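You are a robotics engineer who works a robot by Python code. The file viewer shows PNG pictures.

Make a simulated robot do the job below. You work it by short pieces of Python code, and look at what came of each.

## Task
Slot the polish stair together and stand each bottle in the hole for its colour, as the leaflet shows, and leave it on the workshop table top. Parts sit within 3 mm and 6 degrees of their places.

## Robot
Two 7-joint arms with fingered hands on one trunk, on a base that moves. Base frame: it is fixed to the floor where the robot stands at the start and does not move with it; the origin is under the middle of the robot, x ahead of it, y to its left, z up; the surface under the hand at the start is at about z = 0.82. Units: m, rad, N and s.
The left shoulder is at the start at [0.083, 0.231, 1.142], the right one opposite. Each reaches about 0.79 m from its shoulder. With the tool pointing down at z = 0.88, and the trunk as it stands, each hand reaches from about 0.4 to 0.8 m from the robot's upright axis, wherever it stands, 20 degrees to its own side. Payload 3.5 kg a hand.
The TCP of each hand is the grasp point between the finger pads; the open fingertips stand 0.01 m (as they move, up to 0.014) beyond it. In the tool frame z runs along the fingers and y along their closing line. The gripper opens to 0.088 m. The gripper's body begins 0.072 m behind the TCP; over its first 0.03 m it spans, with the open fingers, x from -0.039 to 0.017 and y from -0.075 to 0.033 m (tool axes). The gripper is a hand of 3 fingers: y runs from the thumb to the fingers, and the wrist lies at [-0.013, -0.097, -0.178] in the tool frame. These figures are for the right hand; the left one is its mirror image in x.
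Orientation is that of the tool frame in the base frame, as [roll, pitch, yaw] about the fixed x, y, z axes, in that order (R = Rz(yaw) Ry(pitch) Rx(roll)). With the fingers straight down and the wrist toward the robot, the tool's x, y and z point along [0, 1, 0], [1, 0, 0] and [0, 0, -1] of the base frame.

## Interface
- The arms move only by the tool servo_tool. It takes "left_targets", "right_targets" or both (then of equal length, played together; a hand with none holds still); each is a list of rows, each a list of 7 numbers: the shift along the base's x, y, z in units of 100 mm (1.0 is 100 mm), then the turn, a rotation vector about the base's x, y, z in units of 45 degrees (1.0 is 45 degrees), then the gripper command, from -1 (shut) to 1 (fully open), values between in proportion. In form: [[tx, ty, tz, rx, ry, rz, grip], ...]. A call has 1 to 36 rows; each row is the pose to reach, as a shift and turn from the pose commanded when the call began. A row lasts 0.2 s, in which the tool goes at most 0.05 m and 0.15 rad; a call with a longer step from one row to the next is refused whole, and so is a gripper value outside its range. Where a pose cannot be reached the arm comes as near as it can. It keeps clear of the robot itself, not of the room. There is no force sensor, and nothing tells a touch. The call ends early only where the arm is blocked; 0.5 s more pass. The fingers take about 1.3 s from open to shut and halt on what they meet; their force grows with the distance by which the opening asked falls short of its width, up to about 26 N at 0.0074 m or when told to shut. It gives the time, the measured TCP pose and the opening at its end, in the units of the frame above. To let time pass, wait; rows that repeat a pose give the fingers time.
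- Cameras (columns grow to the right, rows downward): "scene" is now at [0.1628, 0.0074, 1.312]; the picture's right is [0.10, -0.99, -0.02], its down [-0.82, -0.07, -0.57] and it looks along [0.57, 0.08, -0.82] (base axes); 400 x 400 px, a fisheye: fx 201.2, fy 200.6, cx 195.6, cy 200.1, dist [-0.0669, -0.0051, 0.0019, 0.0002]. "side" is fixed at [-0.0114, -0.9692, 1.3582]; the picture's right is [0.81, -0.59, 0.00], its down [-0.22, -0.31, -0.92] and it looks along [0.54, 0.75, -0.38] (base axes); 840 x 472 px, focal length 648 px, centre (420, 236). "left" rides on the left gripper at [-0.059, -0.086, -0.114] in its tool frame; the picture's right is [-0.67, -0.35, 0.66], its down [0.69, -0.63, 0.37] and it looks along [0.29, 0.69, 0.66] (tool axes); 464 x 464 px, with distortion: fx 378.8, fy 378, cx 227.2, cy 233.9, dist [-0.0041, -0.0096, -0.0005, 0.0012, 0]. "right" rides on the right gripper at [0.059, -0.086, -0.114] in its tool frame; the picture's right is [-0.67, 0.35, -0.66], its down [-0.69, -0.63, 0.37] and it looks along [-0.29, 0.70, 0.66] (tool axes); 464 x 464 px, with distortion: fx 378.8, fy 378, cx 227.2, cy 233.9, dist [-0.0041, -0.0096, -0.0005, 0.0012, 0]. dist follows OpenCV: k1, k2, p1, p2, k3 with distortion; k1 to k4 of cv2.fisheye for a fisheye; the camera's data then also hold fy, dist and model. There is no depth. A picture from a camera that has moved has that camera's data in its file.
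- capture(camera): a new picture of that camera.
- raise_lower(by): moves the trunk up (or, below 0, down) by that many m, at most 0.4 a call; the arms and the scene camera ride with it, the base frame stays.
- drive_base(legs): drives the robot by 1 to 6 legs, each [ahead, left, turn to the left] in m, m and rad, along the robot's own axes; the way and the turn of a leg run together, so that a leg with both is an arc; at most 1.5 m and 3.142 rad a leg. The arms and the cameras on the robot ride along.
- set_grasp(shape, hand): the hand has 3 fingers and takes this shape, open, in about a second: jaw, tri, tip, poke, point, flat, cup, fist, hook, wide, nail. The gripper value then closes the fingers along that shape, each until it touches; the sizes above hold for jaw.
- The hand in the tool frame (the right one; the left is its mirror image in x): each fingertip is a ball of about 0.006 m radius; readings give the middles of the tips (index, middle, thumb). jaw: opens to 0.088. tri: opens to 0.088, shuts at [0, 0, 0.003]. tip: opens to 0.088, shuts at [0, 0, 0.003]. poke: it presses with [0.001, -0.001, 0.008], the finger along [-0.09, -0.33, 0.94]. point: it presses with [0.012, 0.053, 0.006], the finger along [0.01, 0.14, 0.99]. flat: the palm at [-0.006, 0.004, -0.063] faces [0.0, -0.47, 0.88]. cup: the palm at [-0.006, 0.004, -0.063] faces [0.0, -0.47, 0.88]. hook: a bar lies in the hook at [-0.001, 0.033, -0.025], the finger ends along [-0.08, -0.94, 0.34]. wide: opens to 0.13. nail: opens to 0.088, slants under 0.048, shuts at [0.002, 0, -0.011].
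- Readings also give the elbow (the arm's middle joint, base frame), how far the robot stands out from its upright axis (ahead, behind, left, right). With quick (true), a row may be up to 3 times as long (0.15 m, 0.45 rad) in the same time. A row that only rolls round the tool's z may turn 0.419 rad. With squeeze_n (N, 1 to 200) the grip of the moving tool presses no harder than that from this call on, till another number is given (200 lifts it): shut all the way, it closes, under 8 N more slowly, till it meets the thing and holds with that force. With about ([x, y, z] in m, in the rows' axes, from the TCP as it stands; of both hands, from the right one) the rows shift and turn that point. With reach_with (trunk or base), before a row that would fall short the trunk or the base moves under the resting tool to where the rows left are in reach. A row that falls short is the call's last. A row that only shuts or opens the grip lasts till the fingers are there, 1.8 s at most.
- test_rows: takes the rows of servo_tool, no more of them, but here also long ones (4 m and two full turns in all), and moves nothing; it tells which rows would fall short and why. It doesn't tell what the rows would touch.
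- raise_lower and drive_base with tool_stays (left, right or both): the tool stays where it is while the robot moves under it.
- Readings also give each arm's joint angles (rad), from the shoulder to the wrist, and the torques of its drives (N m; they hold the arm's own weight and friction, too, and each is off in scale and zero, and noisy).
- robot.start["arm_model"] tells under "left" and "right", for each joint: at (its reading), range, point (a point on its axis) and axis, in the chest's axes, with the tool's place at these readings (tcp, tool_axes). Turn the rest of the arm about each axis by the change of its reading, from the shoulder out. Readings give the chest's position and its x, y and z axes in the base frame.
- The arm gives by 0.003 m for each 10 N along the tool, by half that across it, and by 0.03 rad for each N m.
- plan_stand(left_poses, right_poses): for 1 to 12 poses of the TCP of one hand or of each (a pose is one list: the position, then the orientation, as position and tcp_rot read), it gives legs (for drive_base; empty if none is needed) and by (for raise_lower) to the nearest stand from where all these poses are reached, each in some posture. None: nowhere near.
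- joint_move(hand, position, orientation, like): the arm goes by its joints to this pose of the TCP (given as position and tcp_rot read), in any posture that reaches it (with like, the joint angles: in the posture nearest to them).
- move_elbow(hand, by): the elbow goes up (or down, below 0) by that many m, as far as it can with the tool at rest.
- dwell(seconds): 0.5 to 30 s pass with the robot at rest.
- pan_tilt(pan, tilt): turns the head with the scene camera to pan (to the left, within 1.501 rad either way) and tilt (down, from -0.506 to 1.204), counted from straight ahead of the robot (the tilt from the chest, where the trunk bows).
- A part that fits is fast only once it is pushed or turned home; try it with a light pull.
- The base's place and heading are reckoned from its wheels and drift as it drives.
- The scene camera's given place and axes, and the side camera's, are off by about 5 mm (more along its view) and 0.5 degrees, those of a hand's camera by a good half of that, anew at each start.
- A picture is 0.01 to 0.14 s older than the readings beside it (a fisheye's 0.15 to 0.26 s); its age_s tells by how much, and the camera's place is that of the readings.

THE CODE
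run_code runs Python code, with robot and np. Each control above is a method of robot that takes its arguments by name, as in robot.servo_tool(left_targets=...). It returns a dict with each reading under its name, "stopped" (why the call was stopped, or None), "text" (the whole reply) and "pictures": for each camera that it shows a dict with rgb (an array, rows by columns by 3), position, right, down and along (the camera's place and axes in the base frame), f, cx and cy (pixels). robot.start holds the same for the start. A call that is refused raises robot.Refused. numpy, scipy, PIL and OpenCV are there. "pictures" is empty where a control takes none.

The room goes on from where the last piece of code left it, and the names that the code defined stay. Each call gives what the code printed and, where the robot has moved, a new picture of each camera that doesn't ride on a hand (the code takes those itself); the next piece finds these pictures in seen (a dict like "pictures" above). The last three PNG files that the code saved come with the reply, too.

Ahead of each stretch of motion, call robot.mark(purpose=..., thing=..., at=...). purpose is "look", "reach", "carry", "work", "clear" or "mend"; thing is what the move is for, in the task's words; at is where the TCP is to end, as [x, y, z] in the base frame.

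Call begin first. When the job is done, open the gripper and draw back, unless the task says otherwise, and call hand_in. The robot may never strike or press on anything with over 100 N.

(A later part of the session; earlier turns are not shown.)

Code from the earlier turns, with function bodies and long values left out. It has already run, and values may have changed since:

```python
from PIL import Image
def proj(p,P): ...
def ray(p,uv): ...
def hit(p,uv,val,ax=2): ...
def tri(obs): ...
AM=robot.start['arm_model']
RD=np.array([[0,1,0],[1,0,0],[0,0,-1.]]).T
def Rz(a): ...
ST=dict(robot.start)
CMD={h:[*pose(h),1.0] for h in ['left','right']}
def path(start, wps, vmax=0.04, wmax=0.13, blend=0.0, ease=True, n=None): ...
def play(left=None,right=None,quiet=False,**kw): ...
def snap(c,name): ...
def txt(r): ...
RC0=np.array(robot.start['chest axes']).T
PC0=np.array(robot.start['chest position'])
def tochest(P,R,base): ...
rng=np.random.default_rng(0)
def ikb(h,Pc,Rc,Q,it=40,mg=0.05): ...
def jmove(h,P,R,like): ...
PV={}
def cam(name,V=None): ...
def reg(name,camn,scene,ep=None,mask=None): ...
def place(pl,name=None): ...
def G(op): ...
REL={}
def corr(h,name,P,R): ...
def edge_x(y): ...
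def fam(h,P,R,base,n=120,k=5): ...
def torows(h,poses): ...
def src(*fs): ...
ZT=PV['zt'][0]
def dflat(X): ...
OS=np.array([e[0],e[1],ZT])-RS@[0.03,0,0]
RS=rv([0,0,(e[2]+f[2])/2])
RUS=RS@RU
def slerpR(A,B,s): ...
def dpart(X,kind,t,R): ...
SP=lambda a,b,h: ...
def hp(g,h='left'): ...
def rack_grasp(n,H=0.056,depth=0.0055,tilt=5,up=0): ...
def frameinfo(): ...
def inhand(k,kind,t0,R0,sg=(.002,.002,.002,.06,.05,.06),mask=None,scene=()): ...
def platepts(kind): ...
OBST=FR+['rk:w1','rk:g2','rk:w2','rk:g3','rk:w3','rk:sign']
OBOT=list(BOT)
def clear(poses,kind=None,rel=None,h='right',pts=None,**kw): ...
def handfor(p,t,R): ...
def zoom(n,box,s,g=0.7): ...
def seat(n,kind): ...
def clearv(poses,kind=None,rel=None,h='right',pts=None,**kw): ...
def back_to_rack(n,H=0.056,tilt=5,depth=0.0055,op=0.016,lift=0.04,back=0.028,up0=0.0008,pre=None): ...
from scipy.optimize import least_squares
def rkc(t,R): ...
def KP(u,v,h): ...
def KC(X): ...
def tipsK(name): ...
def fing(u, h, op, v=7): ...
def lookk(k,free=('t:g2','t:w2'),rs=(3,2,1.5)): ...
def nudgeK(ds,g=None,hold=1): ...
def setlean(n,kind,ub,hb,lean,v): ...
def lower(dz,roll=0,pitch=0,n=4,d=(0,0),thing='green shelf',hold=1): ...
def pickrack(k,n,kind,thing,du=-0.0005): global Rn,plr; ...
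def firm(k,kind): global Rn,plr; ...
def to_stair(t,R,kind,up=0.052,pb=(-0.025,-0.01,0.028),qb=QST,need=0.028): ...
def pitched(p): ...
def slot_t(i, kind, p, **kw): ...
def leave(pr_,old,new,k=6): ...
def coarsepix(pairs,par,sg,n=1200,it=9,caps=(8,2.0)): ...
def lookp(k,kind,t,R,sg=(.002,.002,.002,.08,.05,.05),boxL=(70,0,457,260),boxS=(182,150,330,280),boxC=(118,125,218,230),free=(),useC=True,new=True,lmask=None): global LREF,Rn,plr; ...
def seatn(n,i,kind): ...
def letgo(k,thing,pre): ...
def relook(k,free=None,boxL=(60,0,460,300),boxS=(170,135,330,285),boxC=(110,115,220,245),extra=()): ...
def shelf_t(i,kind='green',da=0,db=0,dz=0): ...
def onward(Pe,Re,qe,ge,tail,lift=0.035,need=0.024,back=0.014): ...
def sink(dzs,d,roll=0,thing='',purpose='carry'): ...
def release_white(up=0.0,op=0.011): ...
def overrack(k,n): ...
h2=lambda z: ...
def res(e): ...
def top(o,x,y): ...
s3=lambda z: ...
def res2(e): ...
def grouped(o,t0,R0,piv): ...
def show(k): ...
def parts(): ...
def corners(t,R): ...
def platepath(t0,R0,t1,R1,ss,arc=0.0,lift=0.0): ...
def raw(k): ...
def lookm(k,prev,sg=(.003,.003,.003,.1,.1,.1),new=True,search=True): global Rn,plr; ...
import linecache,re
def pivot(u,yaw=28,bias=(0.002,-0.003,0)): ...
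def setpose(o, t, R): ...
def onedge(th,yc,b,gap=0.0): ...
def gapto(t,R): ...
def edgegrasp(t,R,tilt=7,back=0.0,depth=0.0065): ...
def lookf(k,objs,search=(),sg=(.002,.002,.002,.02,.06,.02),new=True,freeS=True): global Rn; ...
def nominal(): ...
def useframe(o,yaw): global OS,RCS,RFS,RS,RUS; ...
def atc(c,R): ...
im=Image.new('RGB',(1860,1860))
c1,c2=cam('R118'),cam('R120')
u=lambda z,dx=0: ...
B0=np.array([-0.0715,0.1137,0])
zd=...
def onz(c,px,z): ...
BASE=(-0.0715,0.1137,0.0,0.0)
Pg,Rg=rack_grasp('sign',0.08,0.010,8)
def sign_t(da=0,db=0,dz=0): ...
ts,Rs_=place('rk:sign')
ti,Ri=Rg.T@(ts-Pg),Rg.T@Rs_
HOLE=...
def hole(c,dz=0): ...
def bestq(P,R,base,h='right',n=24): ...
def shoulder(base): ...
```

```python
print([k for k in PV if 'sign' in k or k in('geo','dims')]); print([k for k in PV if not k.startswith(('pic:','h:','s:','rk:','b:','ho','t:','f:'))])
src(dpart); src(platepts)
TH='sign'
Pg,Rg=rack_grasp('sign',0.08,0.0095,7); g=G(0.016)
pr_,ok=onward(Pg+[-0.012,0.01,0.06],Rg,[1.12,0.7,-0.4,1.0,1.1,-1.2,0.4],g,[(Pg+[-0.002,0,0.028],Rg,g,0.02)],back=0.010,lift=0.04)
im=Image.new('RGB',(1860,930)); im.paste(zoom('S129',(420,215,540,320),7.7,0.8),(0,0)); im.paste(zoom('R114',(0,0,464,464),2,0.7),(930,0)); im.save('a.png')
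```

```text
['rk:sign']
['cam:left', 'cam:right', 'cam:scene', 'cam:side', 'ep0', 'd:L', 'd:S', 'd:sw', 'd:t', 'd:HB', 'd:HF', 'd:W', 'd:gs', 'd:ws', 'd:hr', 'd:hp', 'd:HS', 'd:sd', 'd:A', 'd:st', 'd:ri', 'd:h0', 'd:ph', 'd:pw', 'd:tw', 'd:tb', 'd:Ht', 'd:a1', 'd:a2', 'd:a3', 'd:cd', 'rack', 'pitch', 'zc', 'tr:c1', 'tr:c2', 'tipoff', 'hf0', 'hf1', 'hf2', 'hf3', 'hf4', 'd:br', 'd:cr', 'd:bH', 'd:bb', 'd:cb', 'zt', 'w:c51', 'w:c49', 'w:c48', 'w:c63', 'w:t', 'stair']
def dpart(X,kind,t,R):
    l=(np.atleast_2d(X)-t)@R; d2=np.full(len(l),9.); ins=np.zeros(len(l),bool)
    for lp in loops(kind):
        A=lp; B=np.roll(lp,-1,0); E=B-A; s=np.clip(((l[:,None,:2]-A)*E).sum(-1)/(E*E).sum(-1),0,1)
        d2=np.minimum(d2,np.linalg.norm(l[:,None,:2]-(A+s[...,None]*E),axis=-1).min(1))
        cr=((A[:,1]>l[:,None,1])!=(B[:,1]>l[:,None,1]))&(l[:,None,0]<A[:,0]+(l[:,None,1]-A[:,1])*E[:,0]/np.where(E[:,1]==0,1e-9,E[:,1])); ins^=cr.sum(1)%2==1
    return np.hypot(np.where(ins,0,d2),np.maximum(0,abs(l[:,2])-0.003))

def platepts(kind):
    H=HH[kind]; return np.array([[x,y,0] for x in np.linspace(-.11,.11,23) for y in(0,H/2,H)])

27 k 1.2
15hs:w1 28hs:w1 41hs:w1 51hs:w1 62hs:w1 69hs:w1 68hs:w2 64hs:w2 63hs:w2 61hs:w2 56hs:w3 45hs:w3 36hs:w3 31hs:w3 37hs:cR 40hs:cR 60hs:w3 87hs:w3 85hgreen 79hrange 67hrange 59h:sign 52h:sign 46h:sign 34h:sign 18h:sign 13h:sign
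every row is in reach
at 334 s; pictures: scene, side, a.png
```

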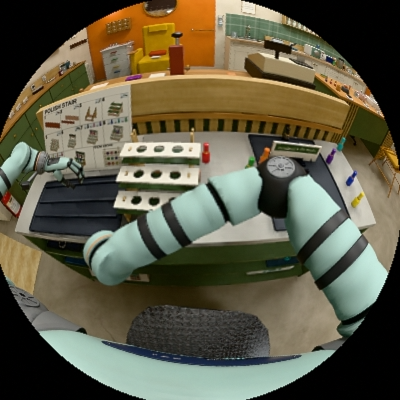

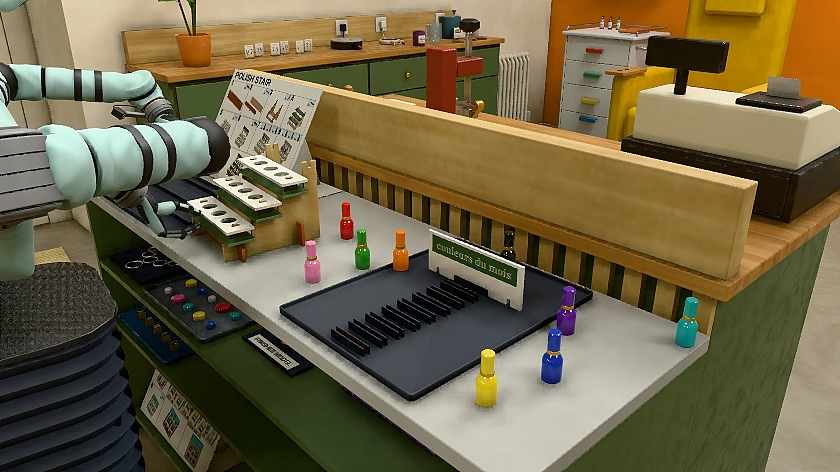

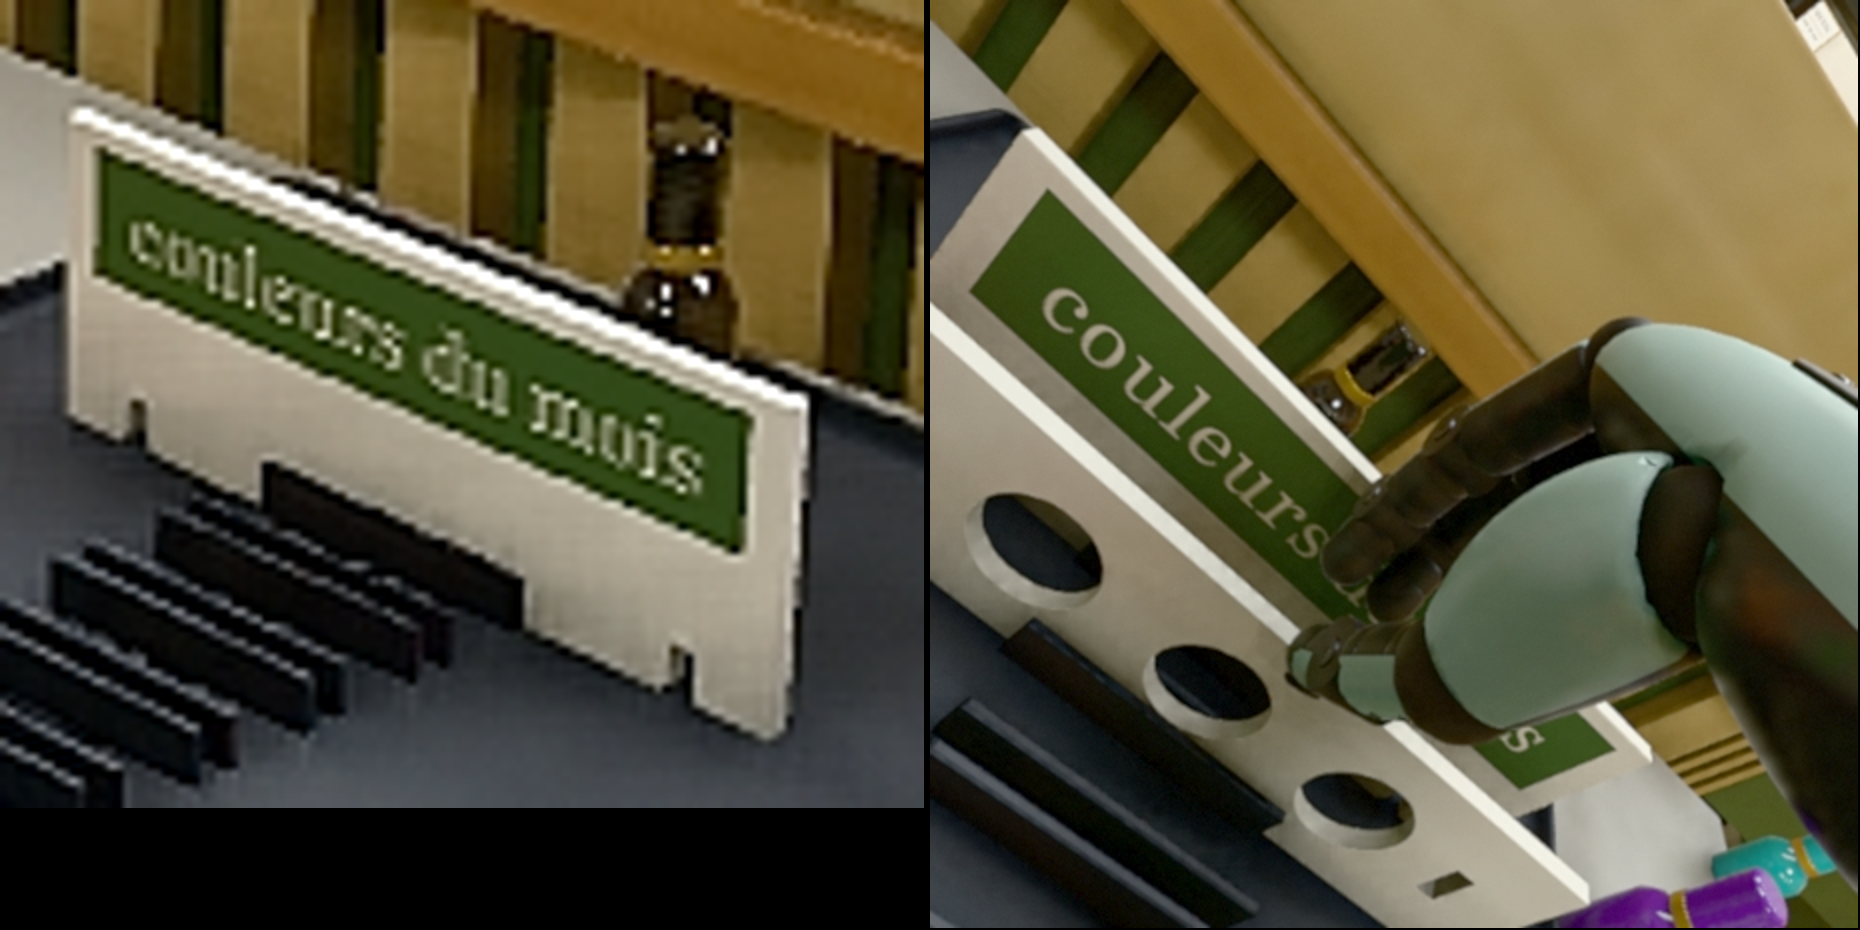

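```python
pr_,ok=onward(Pg+[-0.012,0.01,0.06],Rg,[1.12,0.7,-0.4,1.0,1.1,-1.2,0.4],g,[(Pg+[-0.002,0,0.028],Rg,g,0.02)],back=0.010,lift=0.04,need=0.04); assert ok
print(np.array([p[0] for p in pr_[::3]]).round(3))
robot.mark(purpose='reach',thing=TH,at=[float(x) for x in pr_[-1][0]]); play(right=pr_+[pr_[-1]])
Rn=overrack(130,'sign'); print(ST['right_fingertips'],ST['right_elbow'])
relook(130)
```

```text
28 k 2.8
15hs:w1 29hs:w1 56hs:w1 85hs:w1 109hs:w1 124hs:w1 138hs:w1 143hs:w2 145hs:w2 144hs:w2 141hs:w2 136hs:w3 122hs:w3 110hs:w3 99hs:w3 94hs:w3 97hs:cR 104hs:cR 124hs:w3 112hgreen 100hrange 86hrange 75h:sign 61h:sign 48h:sign 33h:sign 18h:sign 13h:sign
every row is in reach
[[ 0.322  0.259  0.899]
 [ 0.295  0.247  0.982]
 [ 0.295  0.234  1.038]
 [ 0.327  0.206  1.065]
 [ 0.381  0.163  1.071]
 [ 0.45   0.103  1.059]
 [ 0.524  0.022  1.032]
 [ 0.589 -0.069  0.997]
 [ 0.641 -0.167  0.962]
 [ 0.658 -0.193  0.925]]
right pos [ 0.6569 -0.1936  0.9244] err mm [-0.9 -0.6 -0.1] rot err deg [-0.14  0.19  0.02] open 0.0149 q [1.274, 0.899, -0.813, 1.037, 1.386, -1.063, 0.536]
t 339.9
R130 n 229 med px 0.10 in1 0.99 pic mm [-0.86  0.52  1.03] deg [-0.04 -0.03 -0.07]
R130 n 229 med px 0.07 in1 0.99 pic mm [-0.49  0.44  0.26] deg [-0.01  0.09 -0.04]
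tool err [ 0.001 -0.002  0.   ] [-0.0004 -0.0003  0.0014 -0.0013]
[[0.0052, 0.0133, 0.0038], [-0.0093, 0.0147, 0.0028], [0.0003, -0.0145, 0.0029]] [0.2576, -0.2834, 1.0731]
L130 n 1107 med px 0.19 in1 0.91 pic mm [ 0.83 -1.09 -1.3 ] deg [ 0.04  0.05 -0.08]
L130 n 1077 med px 0.18 in1 0.96 pic mm [ 0.29 -0.48 -0.93] deg [-0.06 -0.03 -0.05]
S130 n 41 med px 0.14 in1 0.95 pic mm [0. 0. 0.] deg [0. 0. 0.]
C130 n 358 med px 0.50 in1 0.81 pic mm [-0.11 -0.36 -0.3 ] deg [-0.05  0.03 -0.01]
s:cL posts (a,b) err mm [[0.2, 0.4, -0.8], [0.0, 0.5, -0.6], [-0.1, 0.5, -0.5], [-0.1, 0.6, -0.3]]
s:cR posts (a,b) err mm [[0.1, -0.5, -1.6], [-0.0, -0.0, -1.4], [-0.1, 0.4, -1.3], [-0.2, 0.7, -1.2]]
s:g3 [[151.1, 85.2, 114.9], [149.7, -84.8, 115.2]] [-0.12 -0.69 -0.47]
s:g2 [[90.0, 84.6, 78.7], [89.9, -85.4, 78.9]] [-0.05  0.   -0.01]
s:g1 [[30.0, 83.9, 42.0], [29.8, -86.1, 42.4]] [-0.13 -1.25 -0.04]
s:w3 [[150.0, 86.0, 138.9], [150.3, -84.0, 139.0]] [-0.03 -0.11  0.1 ]
s:w2 [[90.7, 85.2, 102.5], [90.4, -84.8, 102.8]] [-0.1   0.21 -0.09]
s:w1 [[29.9, 84.9, 66.3], [29.7, -85.1, 66.7]] [-0.11  0.22 -0.07]
at 340 s; pictures: scene, side, a.png, b.png
```

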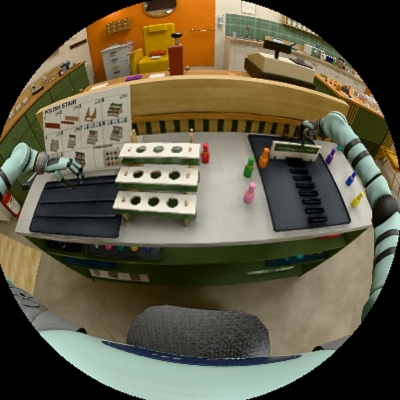

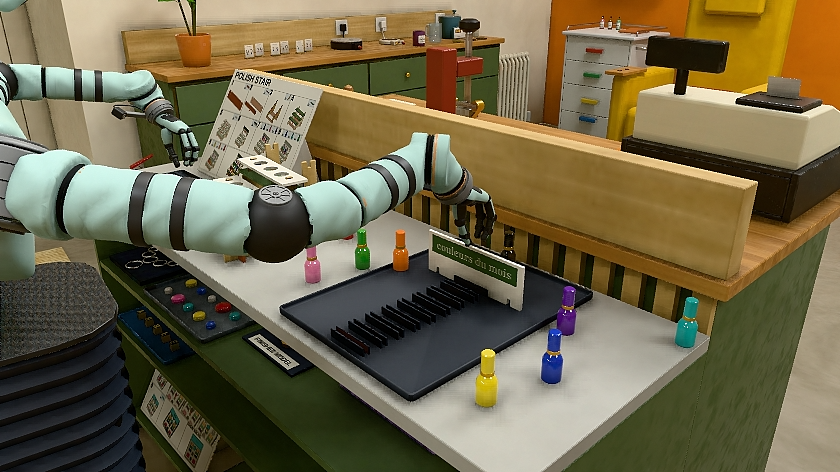

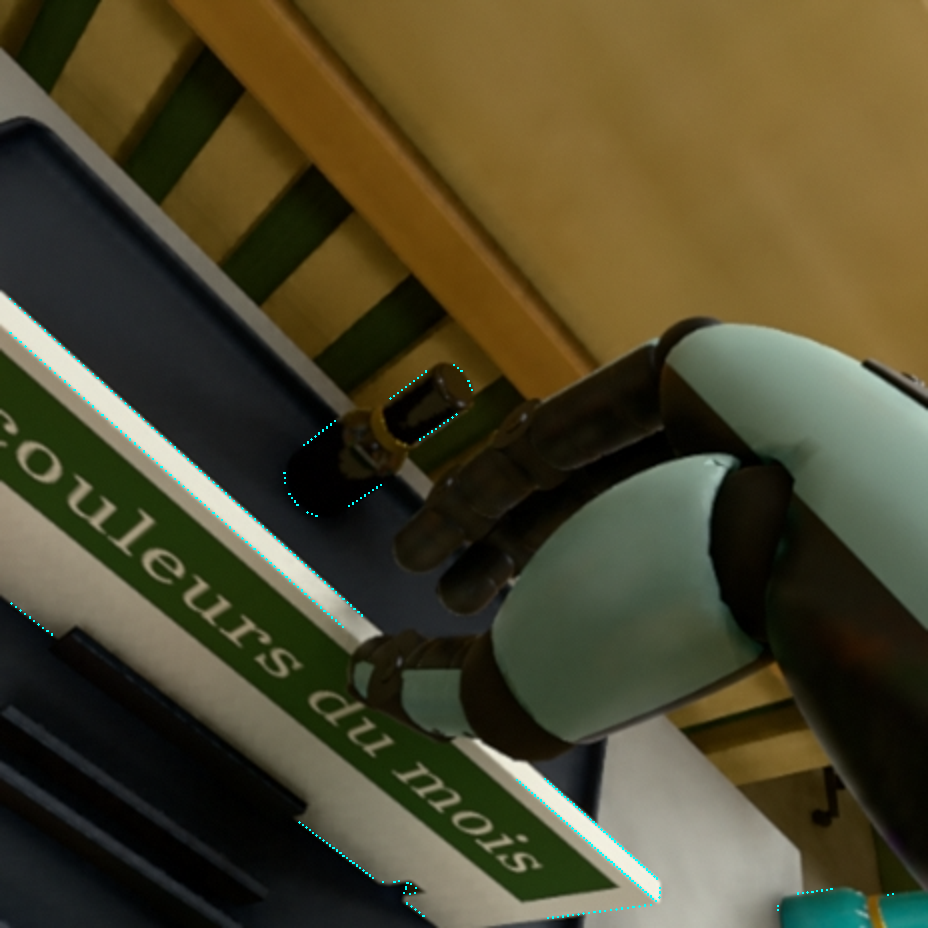

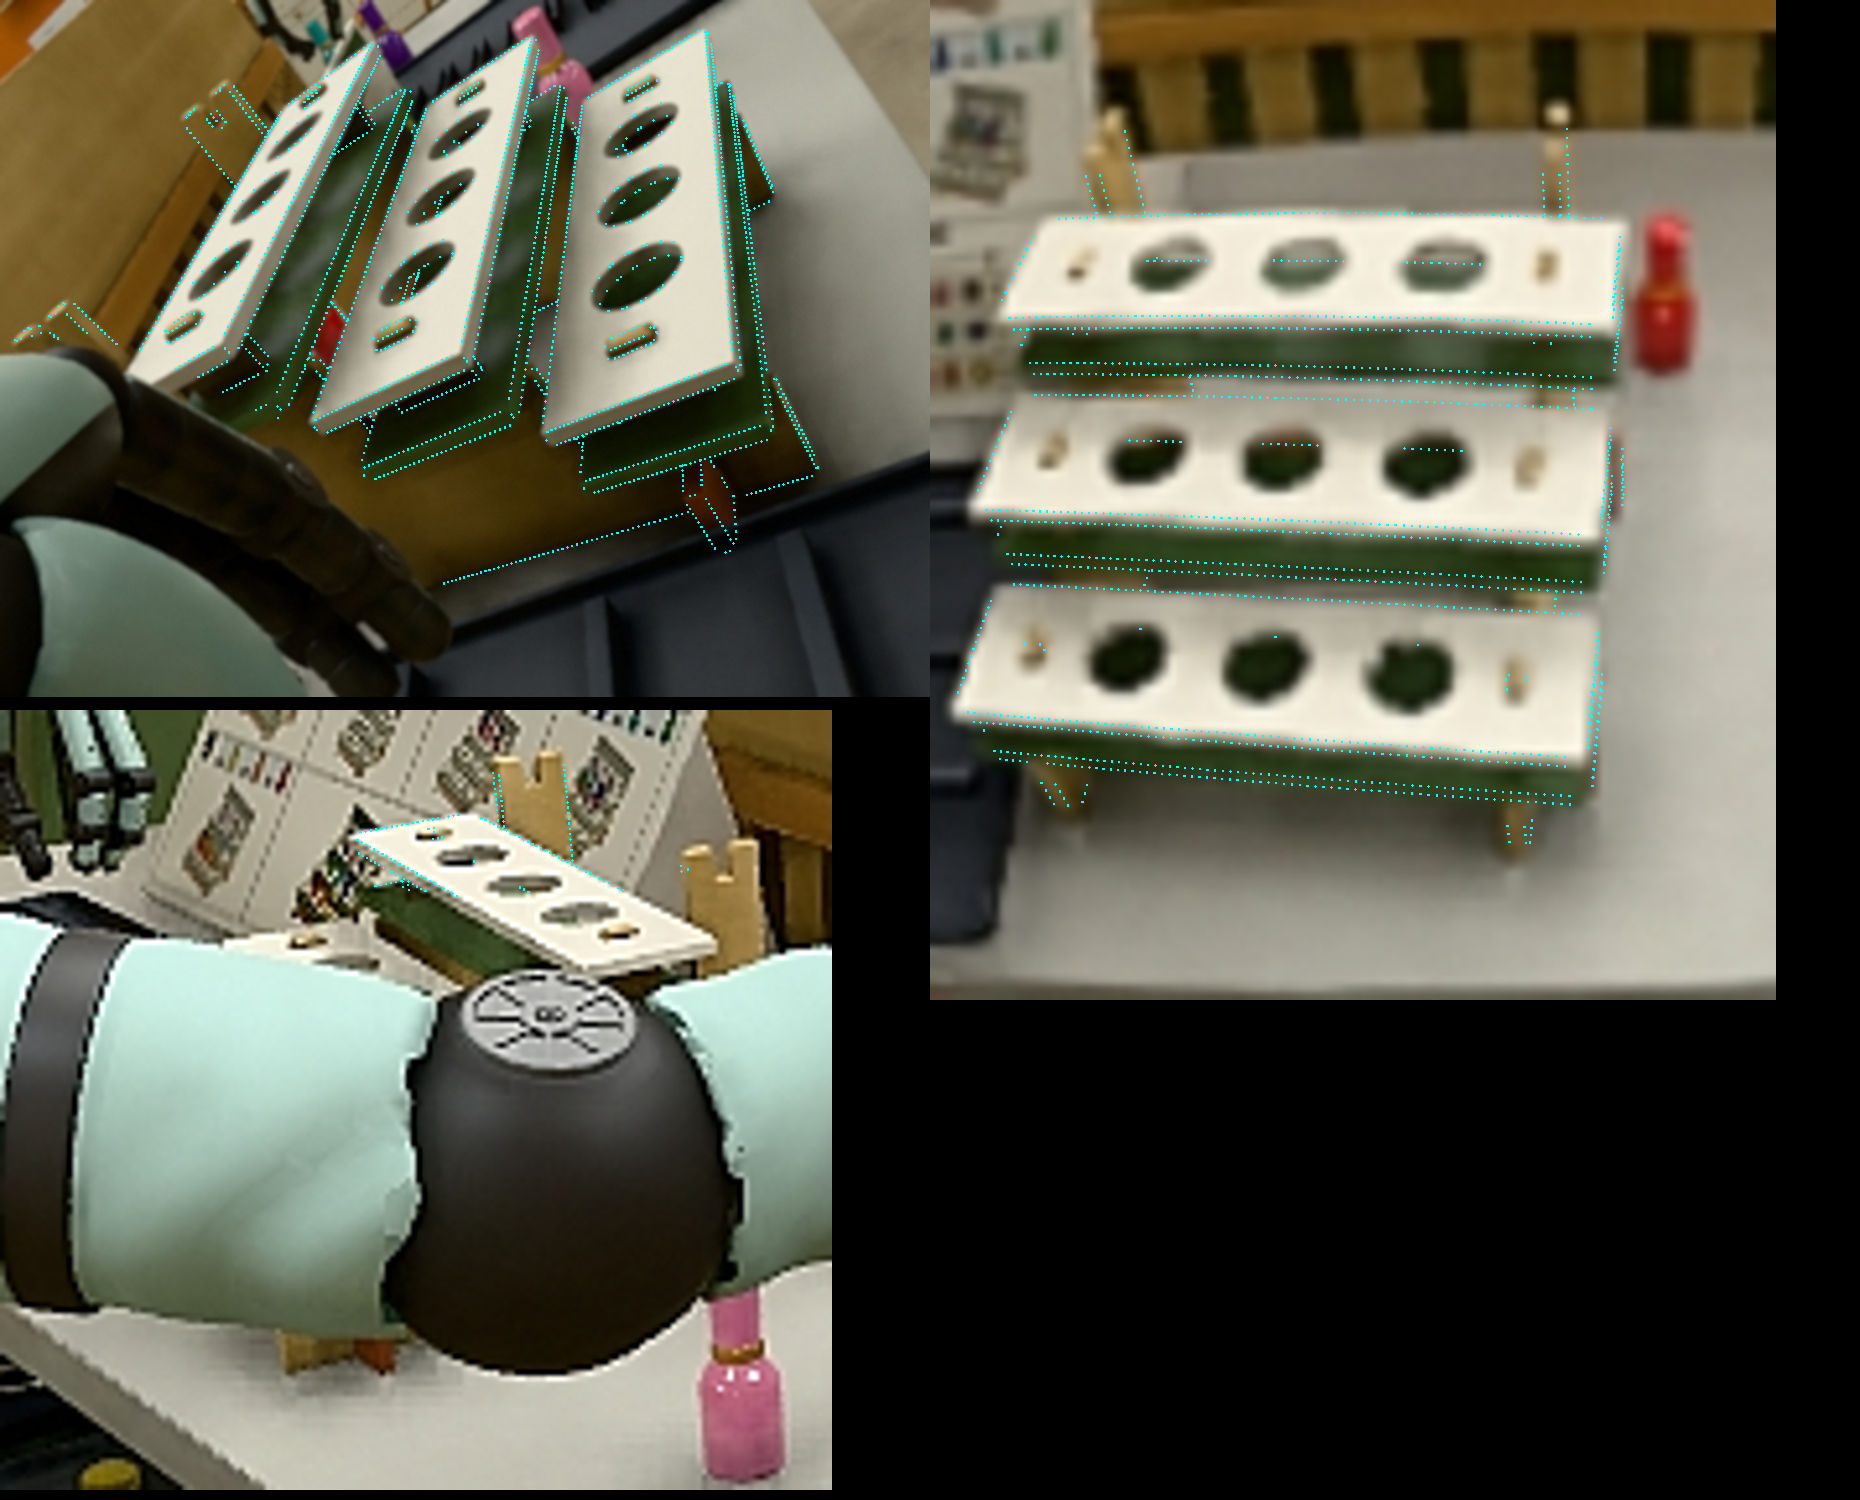

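```python
Pg,Rg=rack_grasp('sign',0.08,0.0092,7)
Pc,Rc=corr('right','R130',Pg,Rg); g=CMD['right'][2]; g1=G(0.001)
print((Pc-CMD['right'][0]).round(4))
robot.mark(purpose='reach',thing=TH,at=[float(x) for x in Pc])
play(right=[(Pc+[0,0,z],Rc,g) for z in(0.02,0.011,0.004,0.001,0)]+[(Pc,Rc,g1)]); print('opening',ST['right_opening'],ST['right_fingertips'])
t,R=place('rk:sign')
robot.mark(purpose='carry',thing=TH,at=[float(x) for x in Pc+[0,0,0.028]])
play(right=[(Pc+[0,0,0.028*s],Rc,g1) for s in(0.1,0.28,0.5,0.75,1.0)]); print('opening',ST['right_opening'])
OBST.remove('rk:sign')
Rn,plr=inhand(131,'sign',Rg.T@(t-Pg),Rg.T@R)
```

```text
[ 0.0008  0.0017 -0.0277]
right pos [ 0.6591 -0.1919  0.8965] err mm [ 0.5 -0.6 -0.3] rot err deg [-0.    0.03 -0.03] open 0.0 q [1.239, 0.867, -0.815, 1.002, 1.358, -1.002, 0.506]
t 342.1
opening 0.0 [[0.0039, 0.0053, 0.0048], [-0.0098, 0.0051, 0.0024], [0.0002, -0.008, 0.0023]]
right pos [ 0.657  -0.1912  0.9248] err mm [-1.6  0.1 -0. ] rot err deg [ 0.   -0.03 -0.03] open 0.0 q [1.269, 0.899, -0.803, 1.045, 1.386, -1.07, 0.543]
t 343.6
opening 0.0
coarse 0.07
R131 n 278 med px 0.05 in1 0.99 pic mm [0. 0. 0.] deg [0. 0. 0.]
h:r131 mm [-1.32 -0.25  0.77] deg [ 1.07  0.3  -0.9 ]
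tips in part frame [[5.6, 67.6, 5.6], [-8.1, 70.0, 4.9], [1.3, 68.9, -7.1]]
in hand mm [-1.6 -9.7 70.9] deg about tool xyz [ 8.07  0.25 -0.92] [[0.0039, 0.0053, 0.0048], [-0.0098, 0.0051, 0.0024], [-0.0006, -0.0071, 0.0017]]
at 344 s; pictures: scene, side, a.png
```

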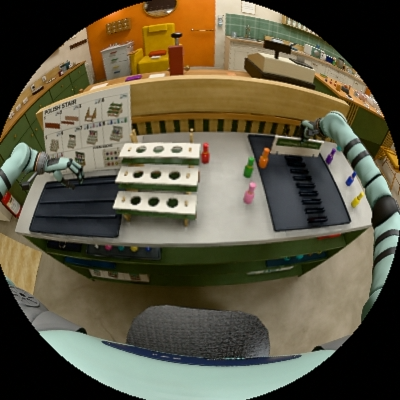

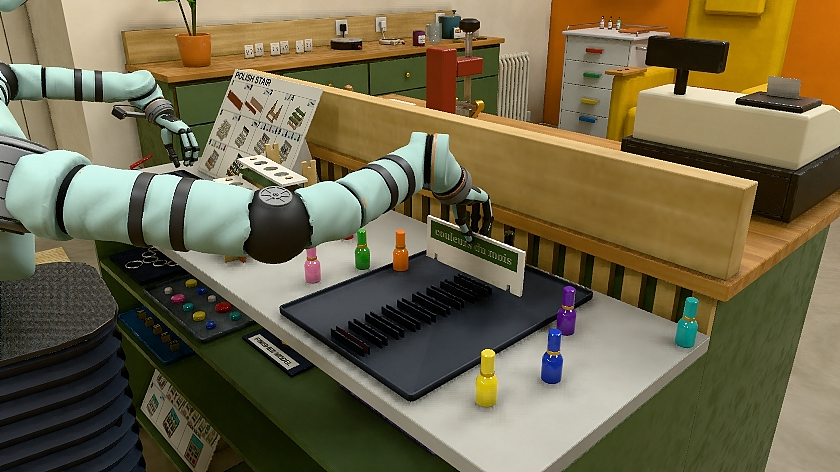

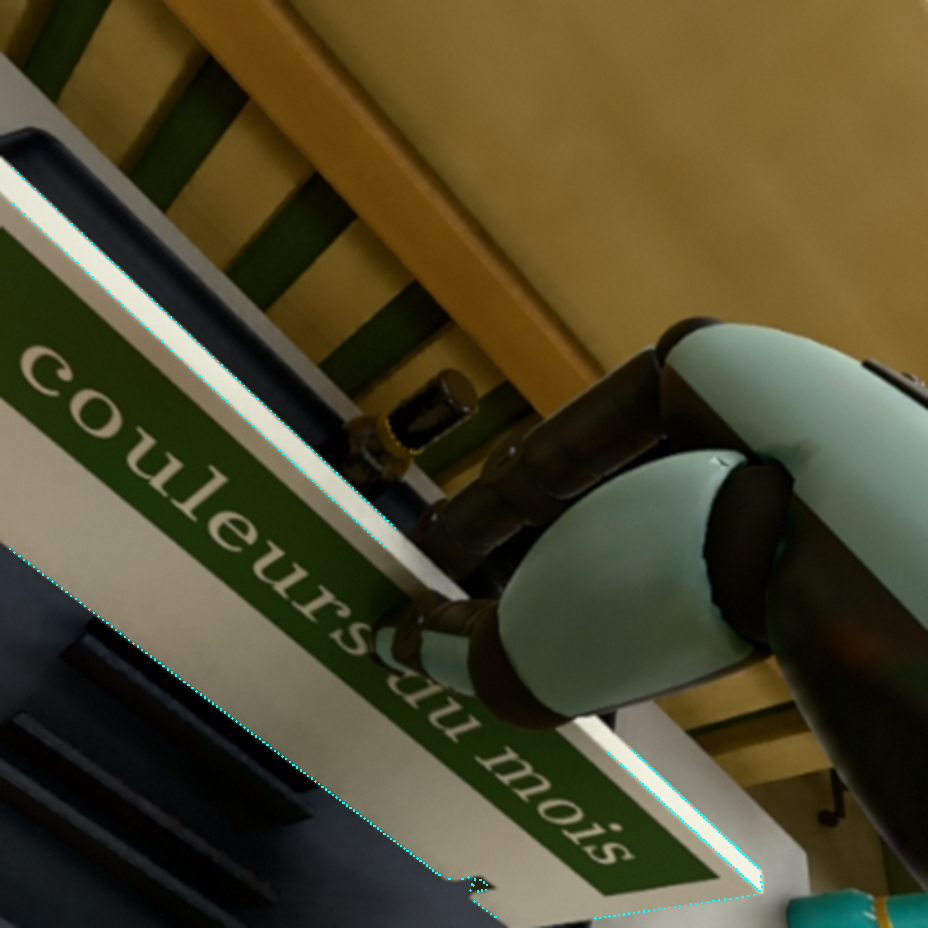

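```python
snap('side','S131'); snap('scene','C131'); reg('S131','side',[]); reg('C131','scene',[])
im=Image.new('RGB',(1860,1860)); im.paste(zoom('S131',(180,55,366,241),5,0.9),(0,0)); im.paste(zoom('C131',(30,65,154,189),7.5,0.9),(930,0)); im.paste(zoom('S131',(580,150,766,336),5,0.8),(0,930)); im.paste(zoom('C131',(270,70,394,194),7.5,0.8),(930,930)); im.save('a.png')
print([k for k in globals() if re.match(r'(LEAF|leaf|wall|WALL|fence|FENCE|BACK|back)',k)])
```

```text
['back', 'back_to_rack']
at 344 s; pictures: a.png
```

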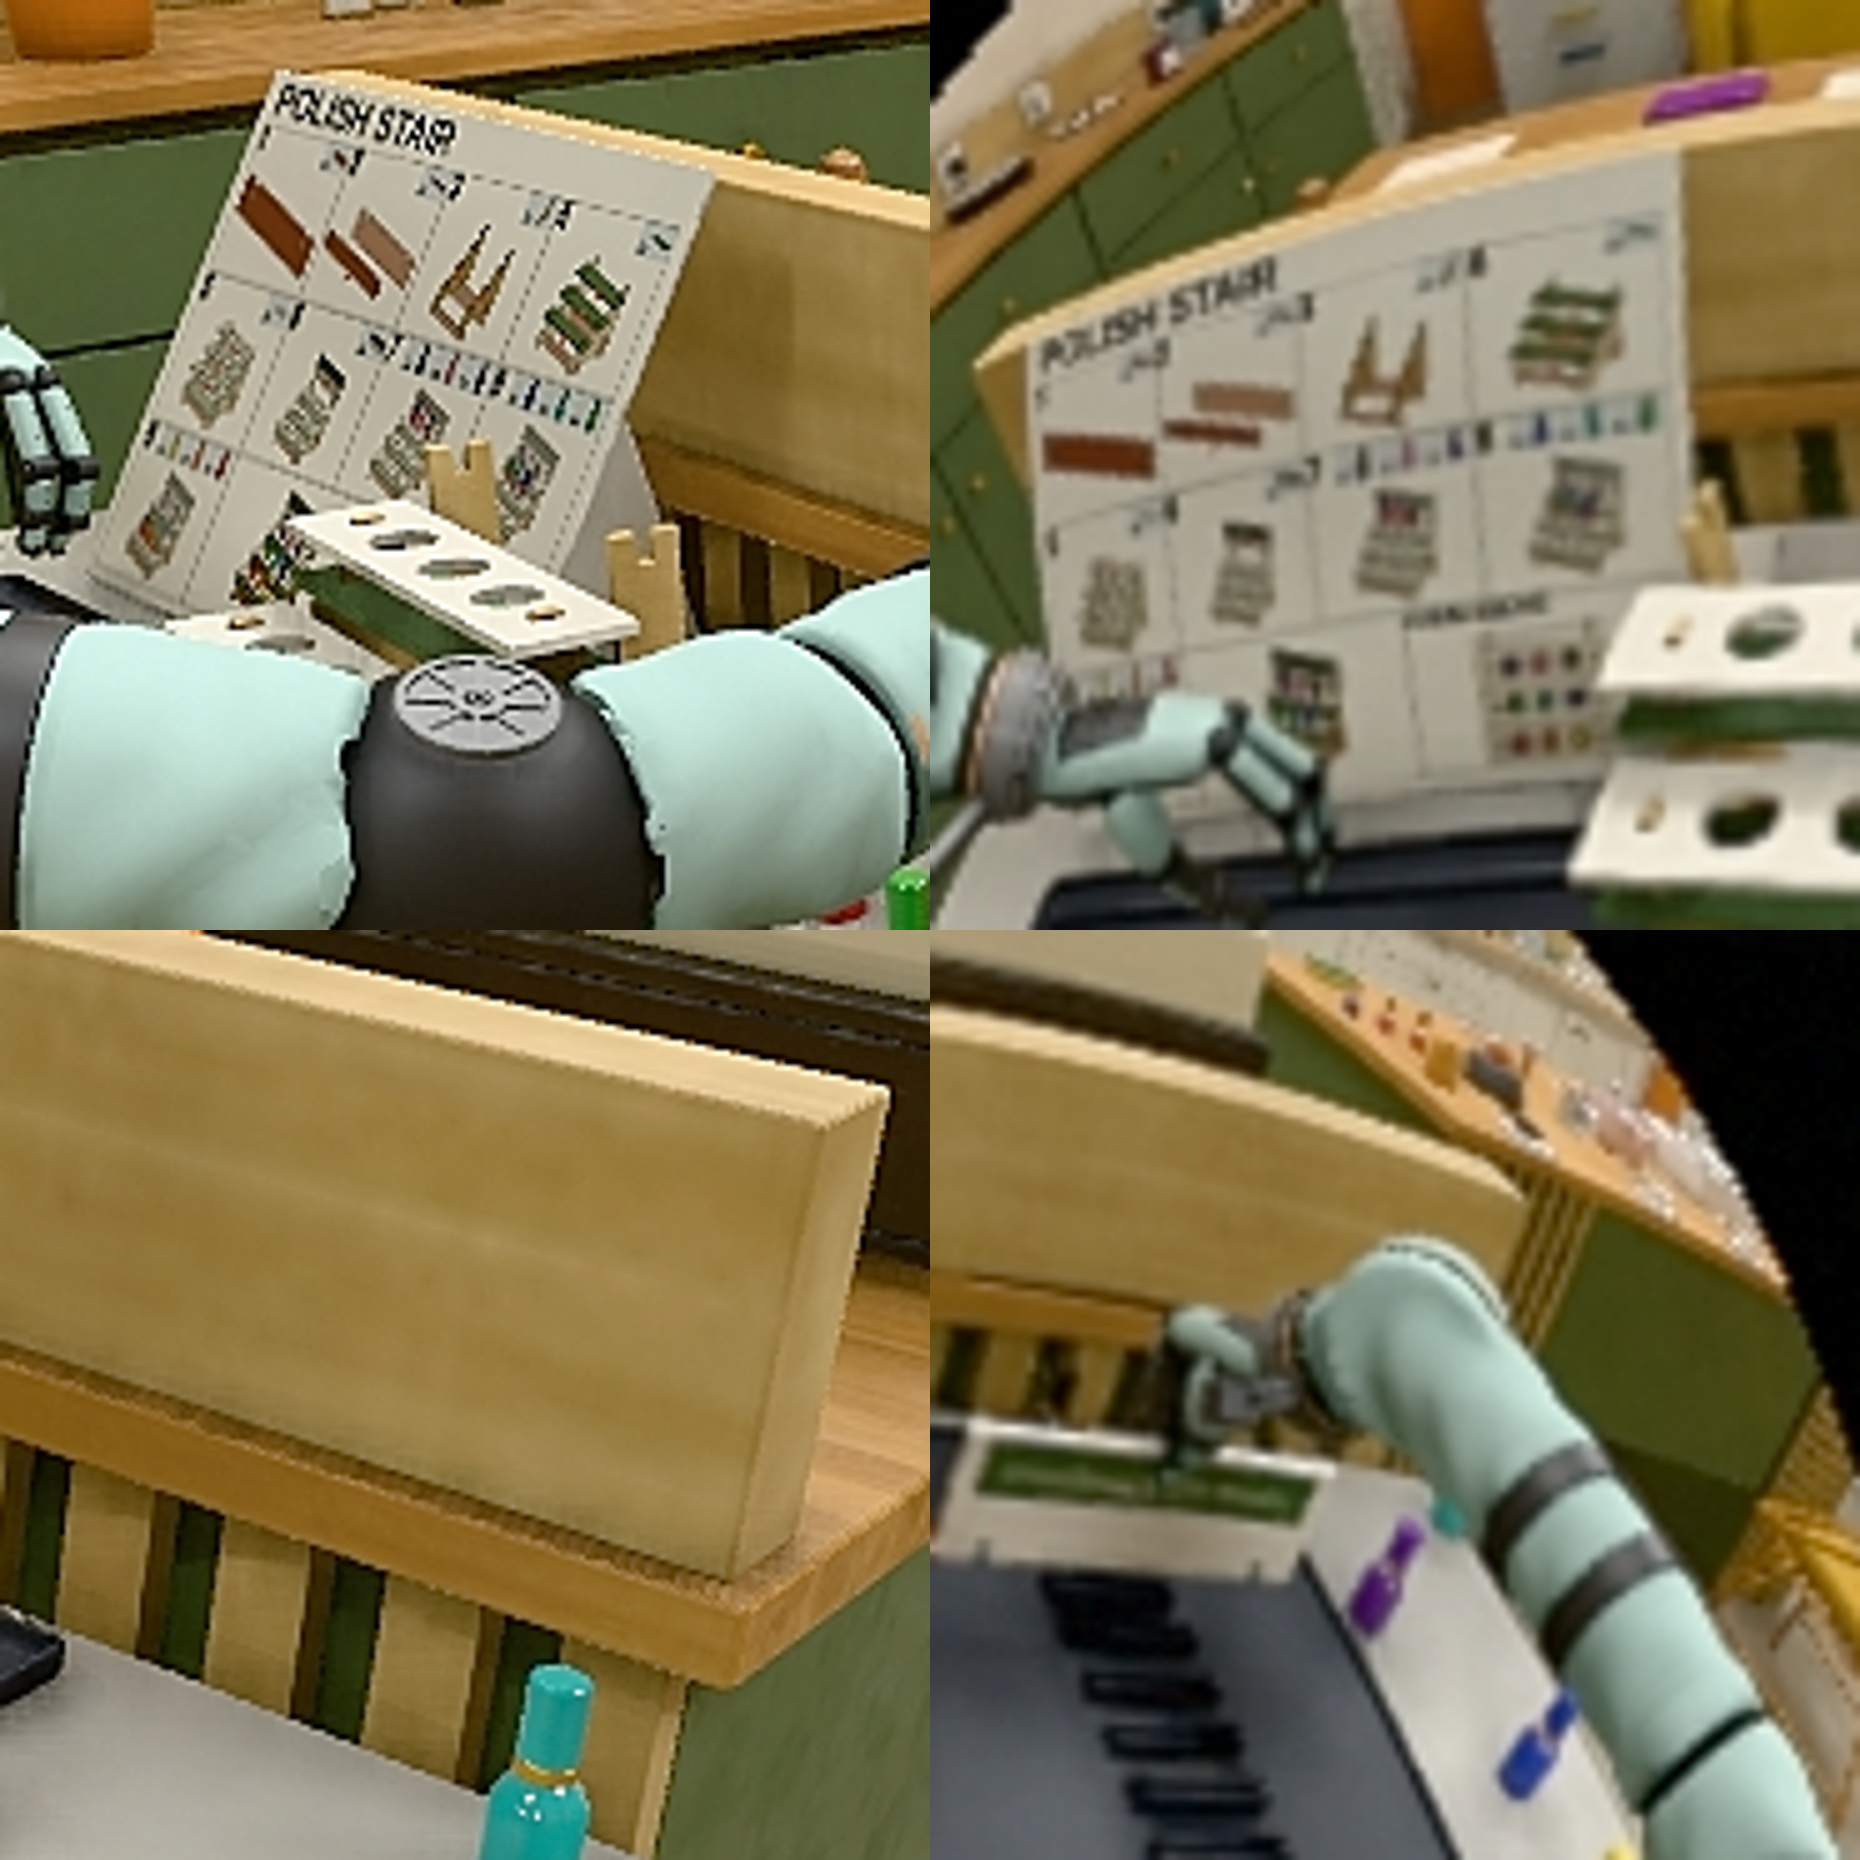

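```python
cS,cC=cam('S131'),cam('C131')
s1=lambda z:np.array([180,55])+np.array(z)/5-0.5; c1=lambda z:np.array([30,65])+(np.array(z)-[930,0])/7.5-0.5
s2=lambda z:np.array([580,150])+(np.array(z)-[0,930])/5-0.5; c2=lambda z:np.array([270,70])+(np.array(z)-[930,930])/7.5-0.5
for nm,a,b in (('leaf TR',s1((713,176)),c1((1680,150))),('leaf TL',s1((276,70)),c1((1028,338))),('board TR',s2((822,1132)),c2((1524,1198)))):
    X,e=tri([(cS,a),(cC,b)]); print(nm,X.round(3),((X-OS)@RS).round(3),e); globals()['X_'+nm.replace(' ','')]=X
print('leaf BL',hit(cS,s1((88,578)),ZT).round(3),'leaf bottom',[hit(cC,c1(p),ZT).round(3) for p in((1340,800),(1590,778))])
print('table back edge',[hit(cS,s2(p),ZT).round(3) for p in((70,1635),(480,1805))],[hit(cam('R130'),np.array(p)/2,ZT).round(3) for p in((0,52),(310,365),(800,852),(800,880))])
nT=np.array([0.9924,0.1231,0])
def onplane(c,uv,d): r=ray(c,uv); o=c['position']; return o+r*(d-nT@o)/(nT@r)
print('board n',nT@X_boardTR, 'teal',nT@place('b:teal')[0],'black',nT@place('b:black')[0])
for d in (0.80,0.81,0.82,0.83):
    print(d,'side: ledge top/bottom',[onplane(cS,s2(p),d).round(3)[1:] for p in((745,1610),(735,1688),(0,1365),(0,1432))],'R130',[onplane(cam('R130'),np.array(p)/2,d).round(3)[2] for p in((168,0),(520,398),(270,0),(570,385))])
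```

```text
leaf TR [0.695 0.407 1.084] [0.356 0.134 0.263] [array([-0. ,  0.1]), array([-0., -0.])]
leaf TL [0.641 0.817 1.089] [0.311 0.545 0.267] [array([ 0.1, -0.2]), array([0. , 0.1])]
board TR [ 0.886 -0.524  1.058] [ 0.524 -0.802  0.237] [array([ 0.3, -1. ]), array([-0. ,  0.3])]
leaf BL [0.499 0.813 0.821] leaf bottom [array([0.528, 0.609, 0.821]), array([0.545, 0.458, 0.821])]
table back edge [array([ 0.836, -0.32 ,  0.821]), array([ 0.852, -0.476,  0.821])] [array([0.793, 0.02 , 0.821]), array([ 0.812, -0.138,  0.821]), array([ 0.864, -0.527,  0.821]), array([ 0.846, -0.527,  0.821])]
board n 0.8145509818325953 teal 0.7434652978775026 black 0.7335645229946535
0.8 side: ledge top/bottom [array([-0.537,  0.911]), array([-0.539,  0.885]), array([-0.273,  0.909]), array([-0.276,  0.883])] R130 [np.float64(0.882), np.float64(0.88), np.float64(0.911), np.float64(0.901)]
0.81 side: ledge top/bottom [array([-0.532,  0.906]), array([-0.534,  0.88 ]), array([-0.266,  0.904]), array([-0.269,  0.878])] R130 [np.float64(0.877), np.float64(0.875), np.float64(0.907), np.float64(0.897)]
0.82 side: ledge top/bottom [array([-0.528,  0.901]), array([-0.529,  0.875]), array([-0.258,  0.899]), array([-0.261,  0.873])] R130 [np.float64(0.871), np.float64(0.869), np.float64(0.902), np.float64(0.892)]
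0.83 side: ledge top/bottom [array([-0.523,  0.897]), array([-0.525,  0.87 ]), array([-0.251,  0.894]), array([-0.254,  0.868])] R130 [np.float64(0.866), np.float64(0.864), np.float64(0.898), np.float64(0.887)]
at 344 s; pictures: none, as the robot has not moved
```

```python
Ph,Rh=handfor(plr,sign_t(dz=0.035),RUS); P0,R0_,g1=CMD['right']
w=[(P0+[-0.006,0.006,0.07],R0_,g1,0.03),(np.r_[0.585,-0.02,Ph[2]+0.025],slerpR(R0_,Rh,0.5),g1,0.042),(Ph+RS@[0.002,-0.06,0.024],Rh,g1,0.04),(Ph+[0,0,0.016],Rh,g1,0.028),(Ph,Rh,g1,0.012)]
pr_=path(CMD['right'],w,blend=1.0); pr_+=[pr_[-1]]
clear(pr_,'sign',REL[plr](PV)); r=robot.test_rows(right_targets=torows('right',pr_)); print(txt(r),len(pr_)); assert 'every row' in r['text']
robot.mark(purpose='carry',thing=TH,at=[float(x) for x in Ph]); play(right=pr_); print(ST['right_fingertips'],ST['right_elbow'])
BXS=dict(boxL=(30,0,300,200),boxS=(215,90,345,220),boxC=(105,90,215,190))
lookp(132,'sign',sign_t(),RUS,useC=False,free=['stair'],**BXS); frameinfo()
```

```text
32prange 34prange 29prange 36prange 54prange 73prange 92prange 109ps:cR 78ps:cR 48ps:cR 33ps:cR 33ps:cR 32ps:cR 32ps:cR 30ps:cR 26ps:cL 20ps:cL 12ps:cL 9ps:cL 9ps:cL
every row is in reach 20
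right pos [0.537  0.2719 1.0731] err mm [-0.3  0.4 -0.1] rot err deg [-0.16 -0.04 -0.04] open 0.0 q [1.963, 0.073, -1.086, 0.859, 1.389, -1.749, 1.702]
t 348.1
[[0.0039, 0.0053, 0.0048], [-0.0098, 0.0051, 0.0024], [-0.0004, -0.0061, 0.002]] [0.2853, 0.0052, 1.1838]
coarse 0.03
R132 n 281 med px 0.05 in1 0.99 pic mm [0. 0. 0.] deg [0. 0. 0.]
h:r132 mm [ 0.08 -0.15 -0.24] deg [-0.14  0.11 -0.44]
L132 n 1112 med px 0.18 in1 0.93 pic mm [ 0.19 -0.38 -0.88] deg [-0.08 -0.07 -0.04]
search 0.29 [-1.4 -0.2  0.3]
R132 n 387 med px 0.09 in1 0.98 pic mm [-1.23 -0.87  1.06] deg [-0.04  0.05 -0.16]
L132 n 1173 med px 0.18 in1 0.96 pic mm [ 0.07 -0.55 -1.13] deg [-0.   -0.1   0.06]
S132 n 474 med px 0.19 in1 0.97 pic mm [0. 0. 0.] deg [0. 0. 0.]
tips in part frame [[5.5, 67.1, 6.1], [-8.2, 69.5, 5.2], [1.5, 68.3, -5.7]]
in hand deg [ 7.89  0.43 -1.46] open 0.0
left slot off (a,b,h) [ 0.28  1.35 35.51]
right slot off (a,b,h) [ 1.6   1.35 35.2 ]
rot deg [ 0.1  -0.09  0.45]
s:cL posts (a,b) err mm [[0.1, 0.6, -0.7], [0.0, 0.7, -0.6], [-0.0, 0.9, -0.6], [-0.0, 1.0, -0.5]]
s:cR posts (a,b) err mm [[0.2, -0.3, -1.4], [0.2, 0.2, -1.4], [0.1, 0.7, -1.4], [0.1, 1.1, -1.4]]
at 348 s; pictures: scene, side, a.png
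```

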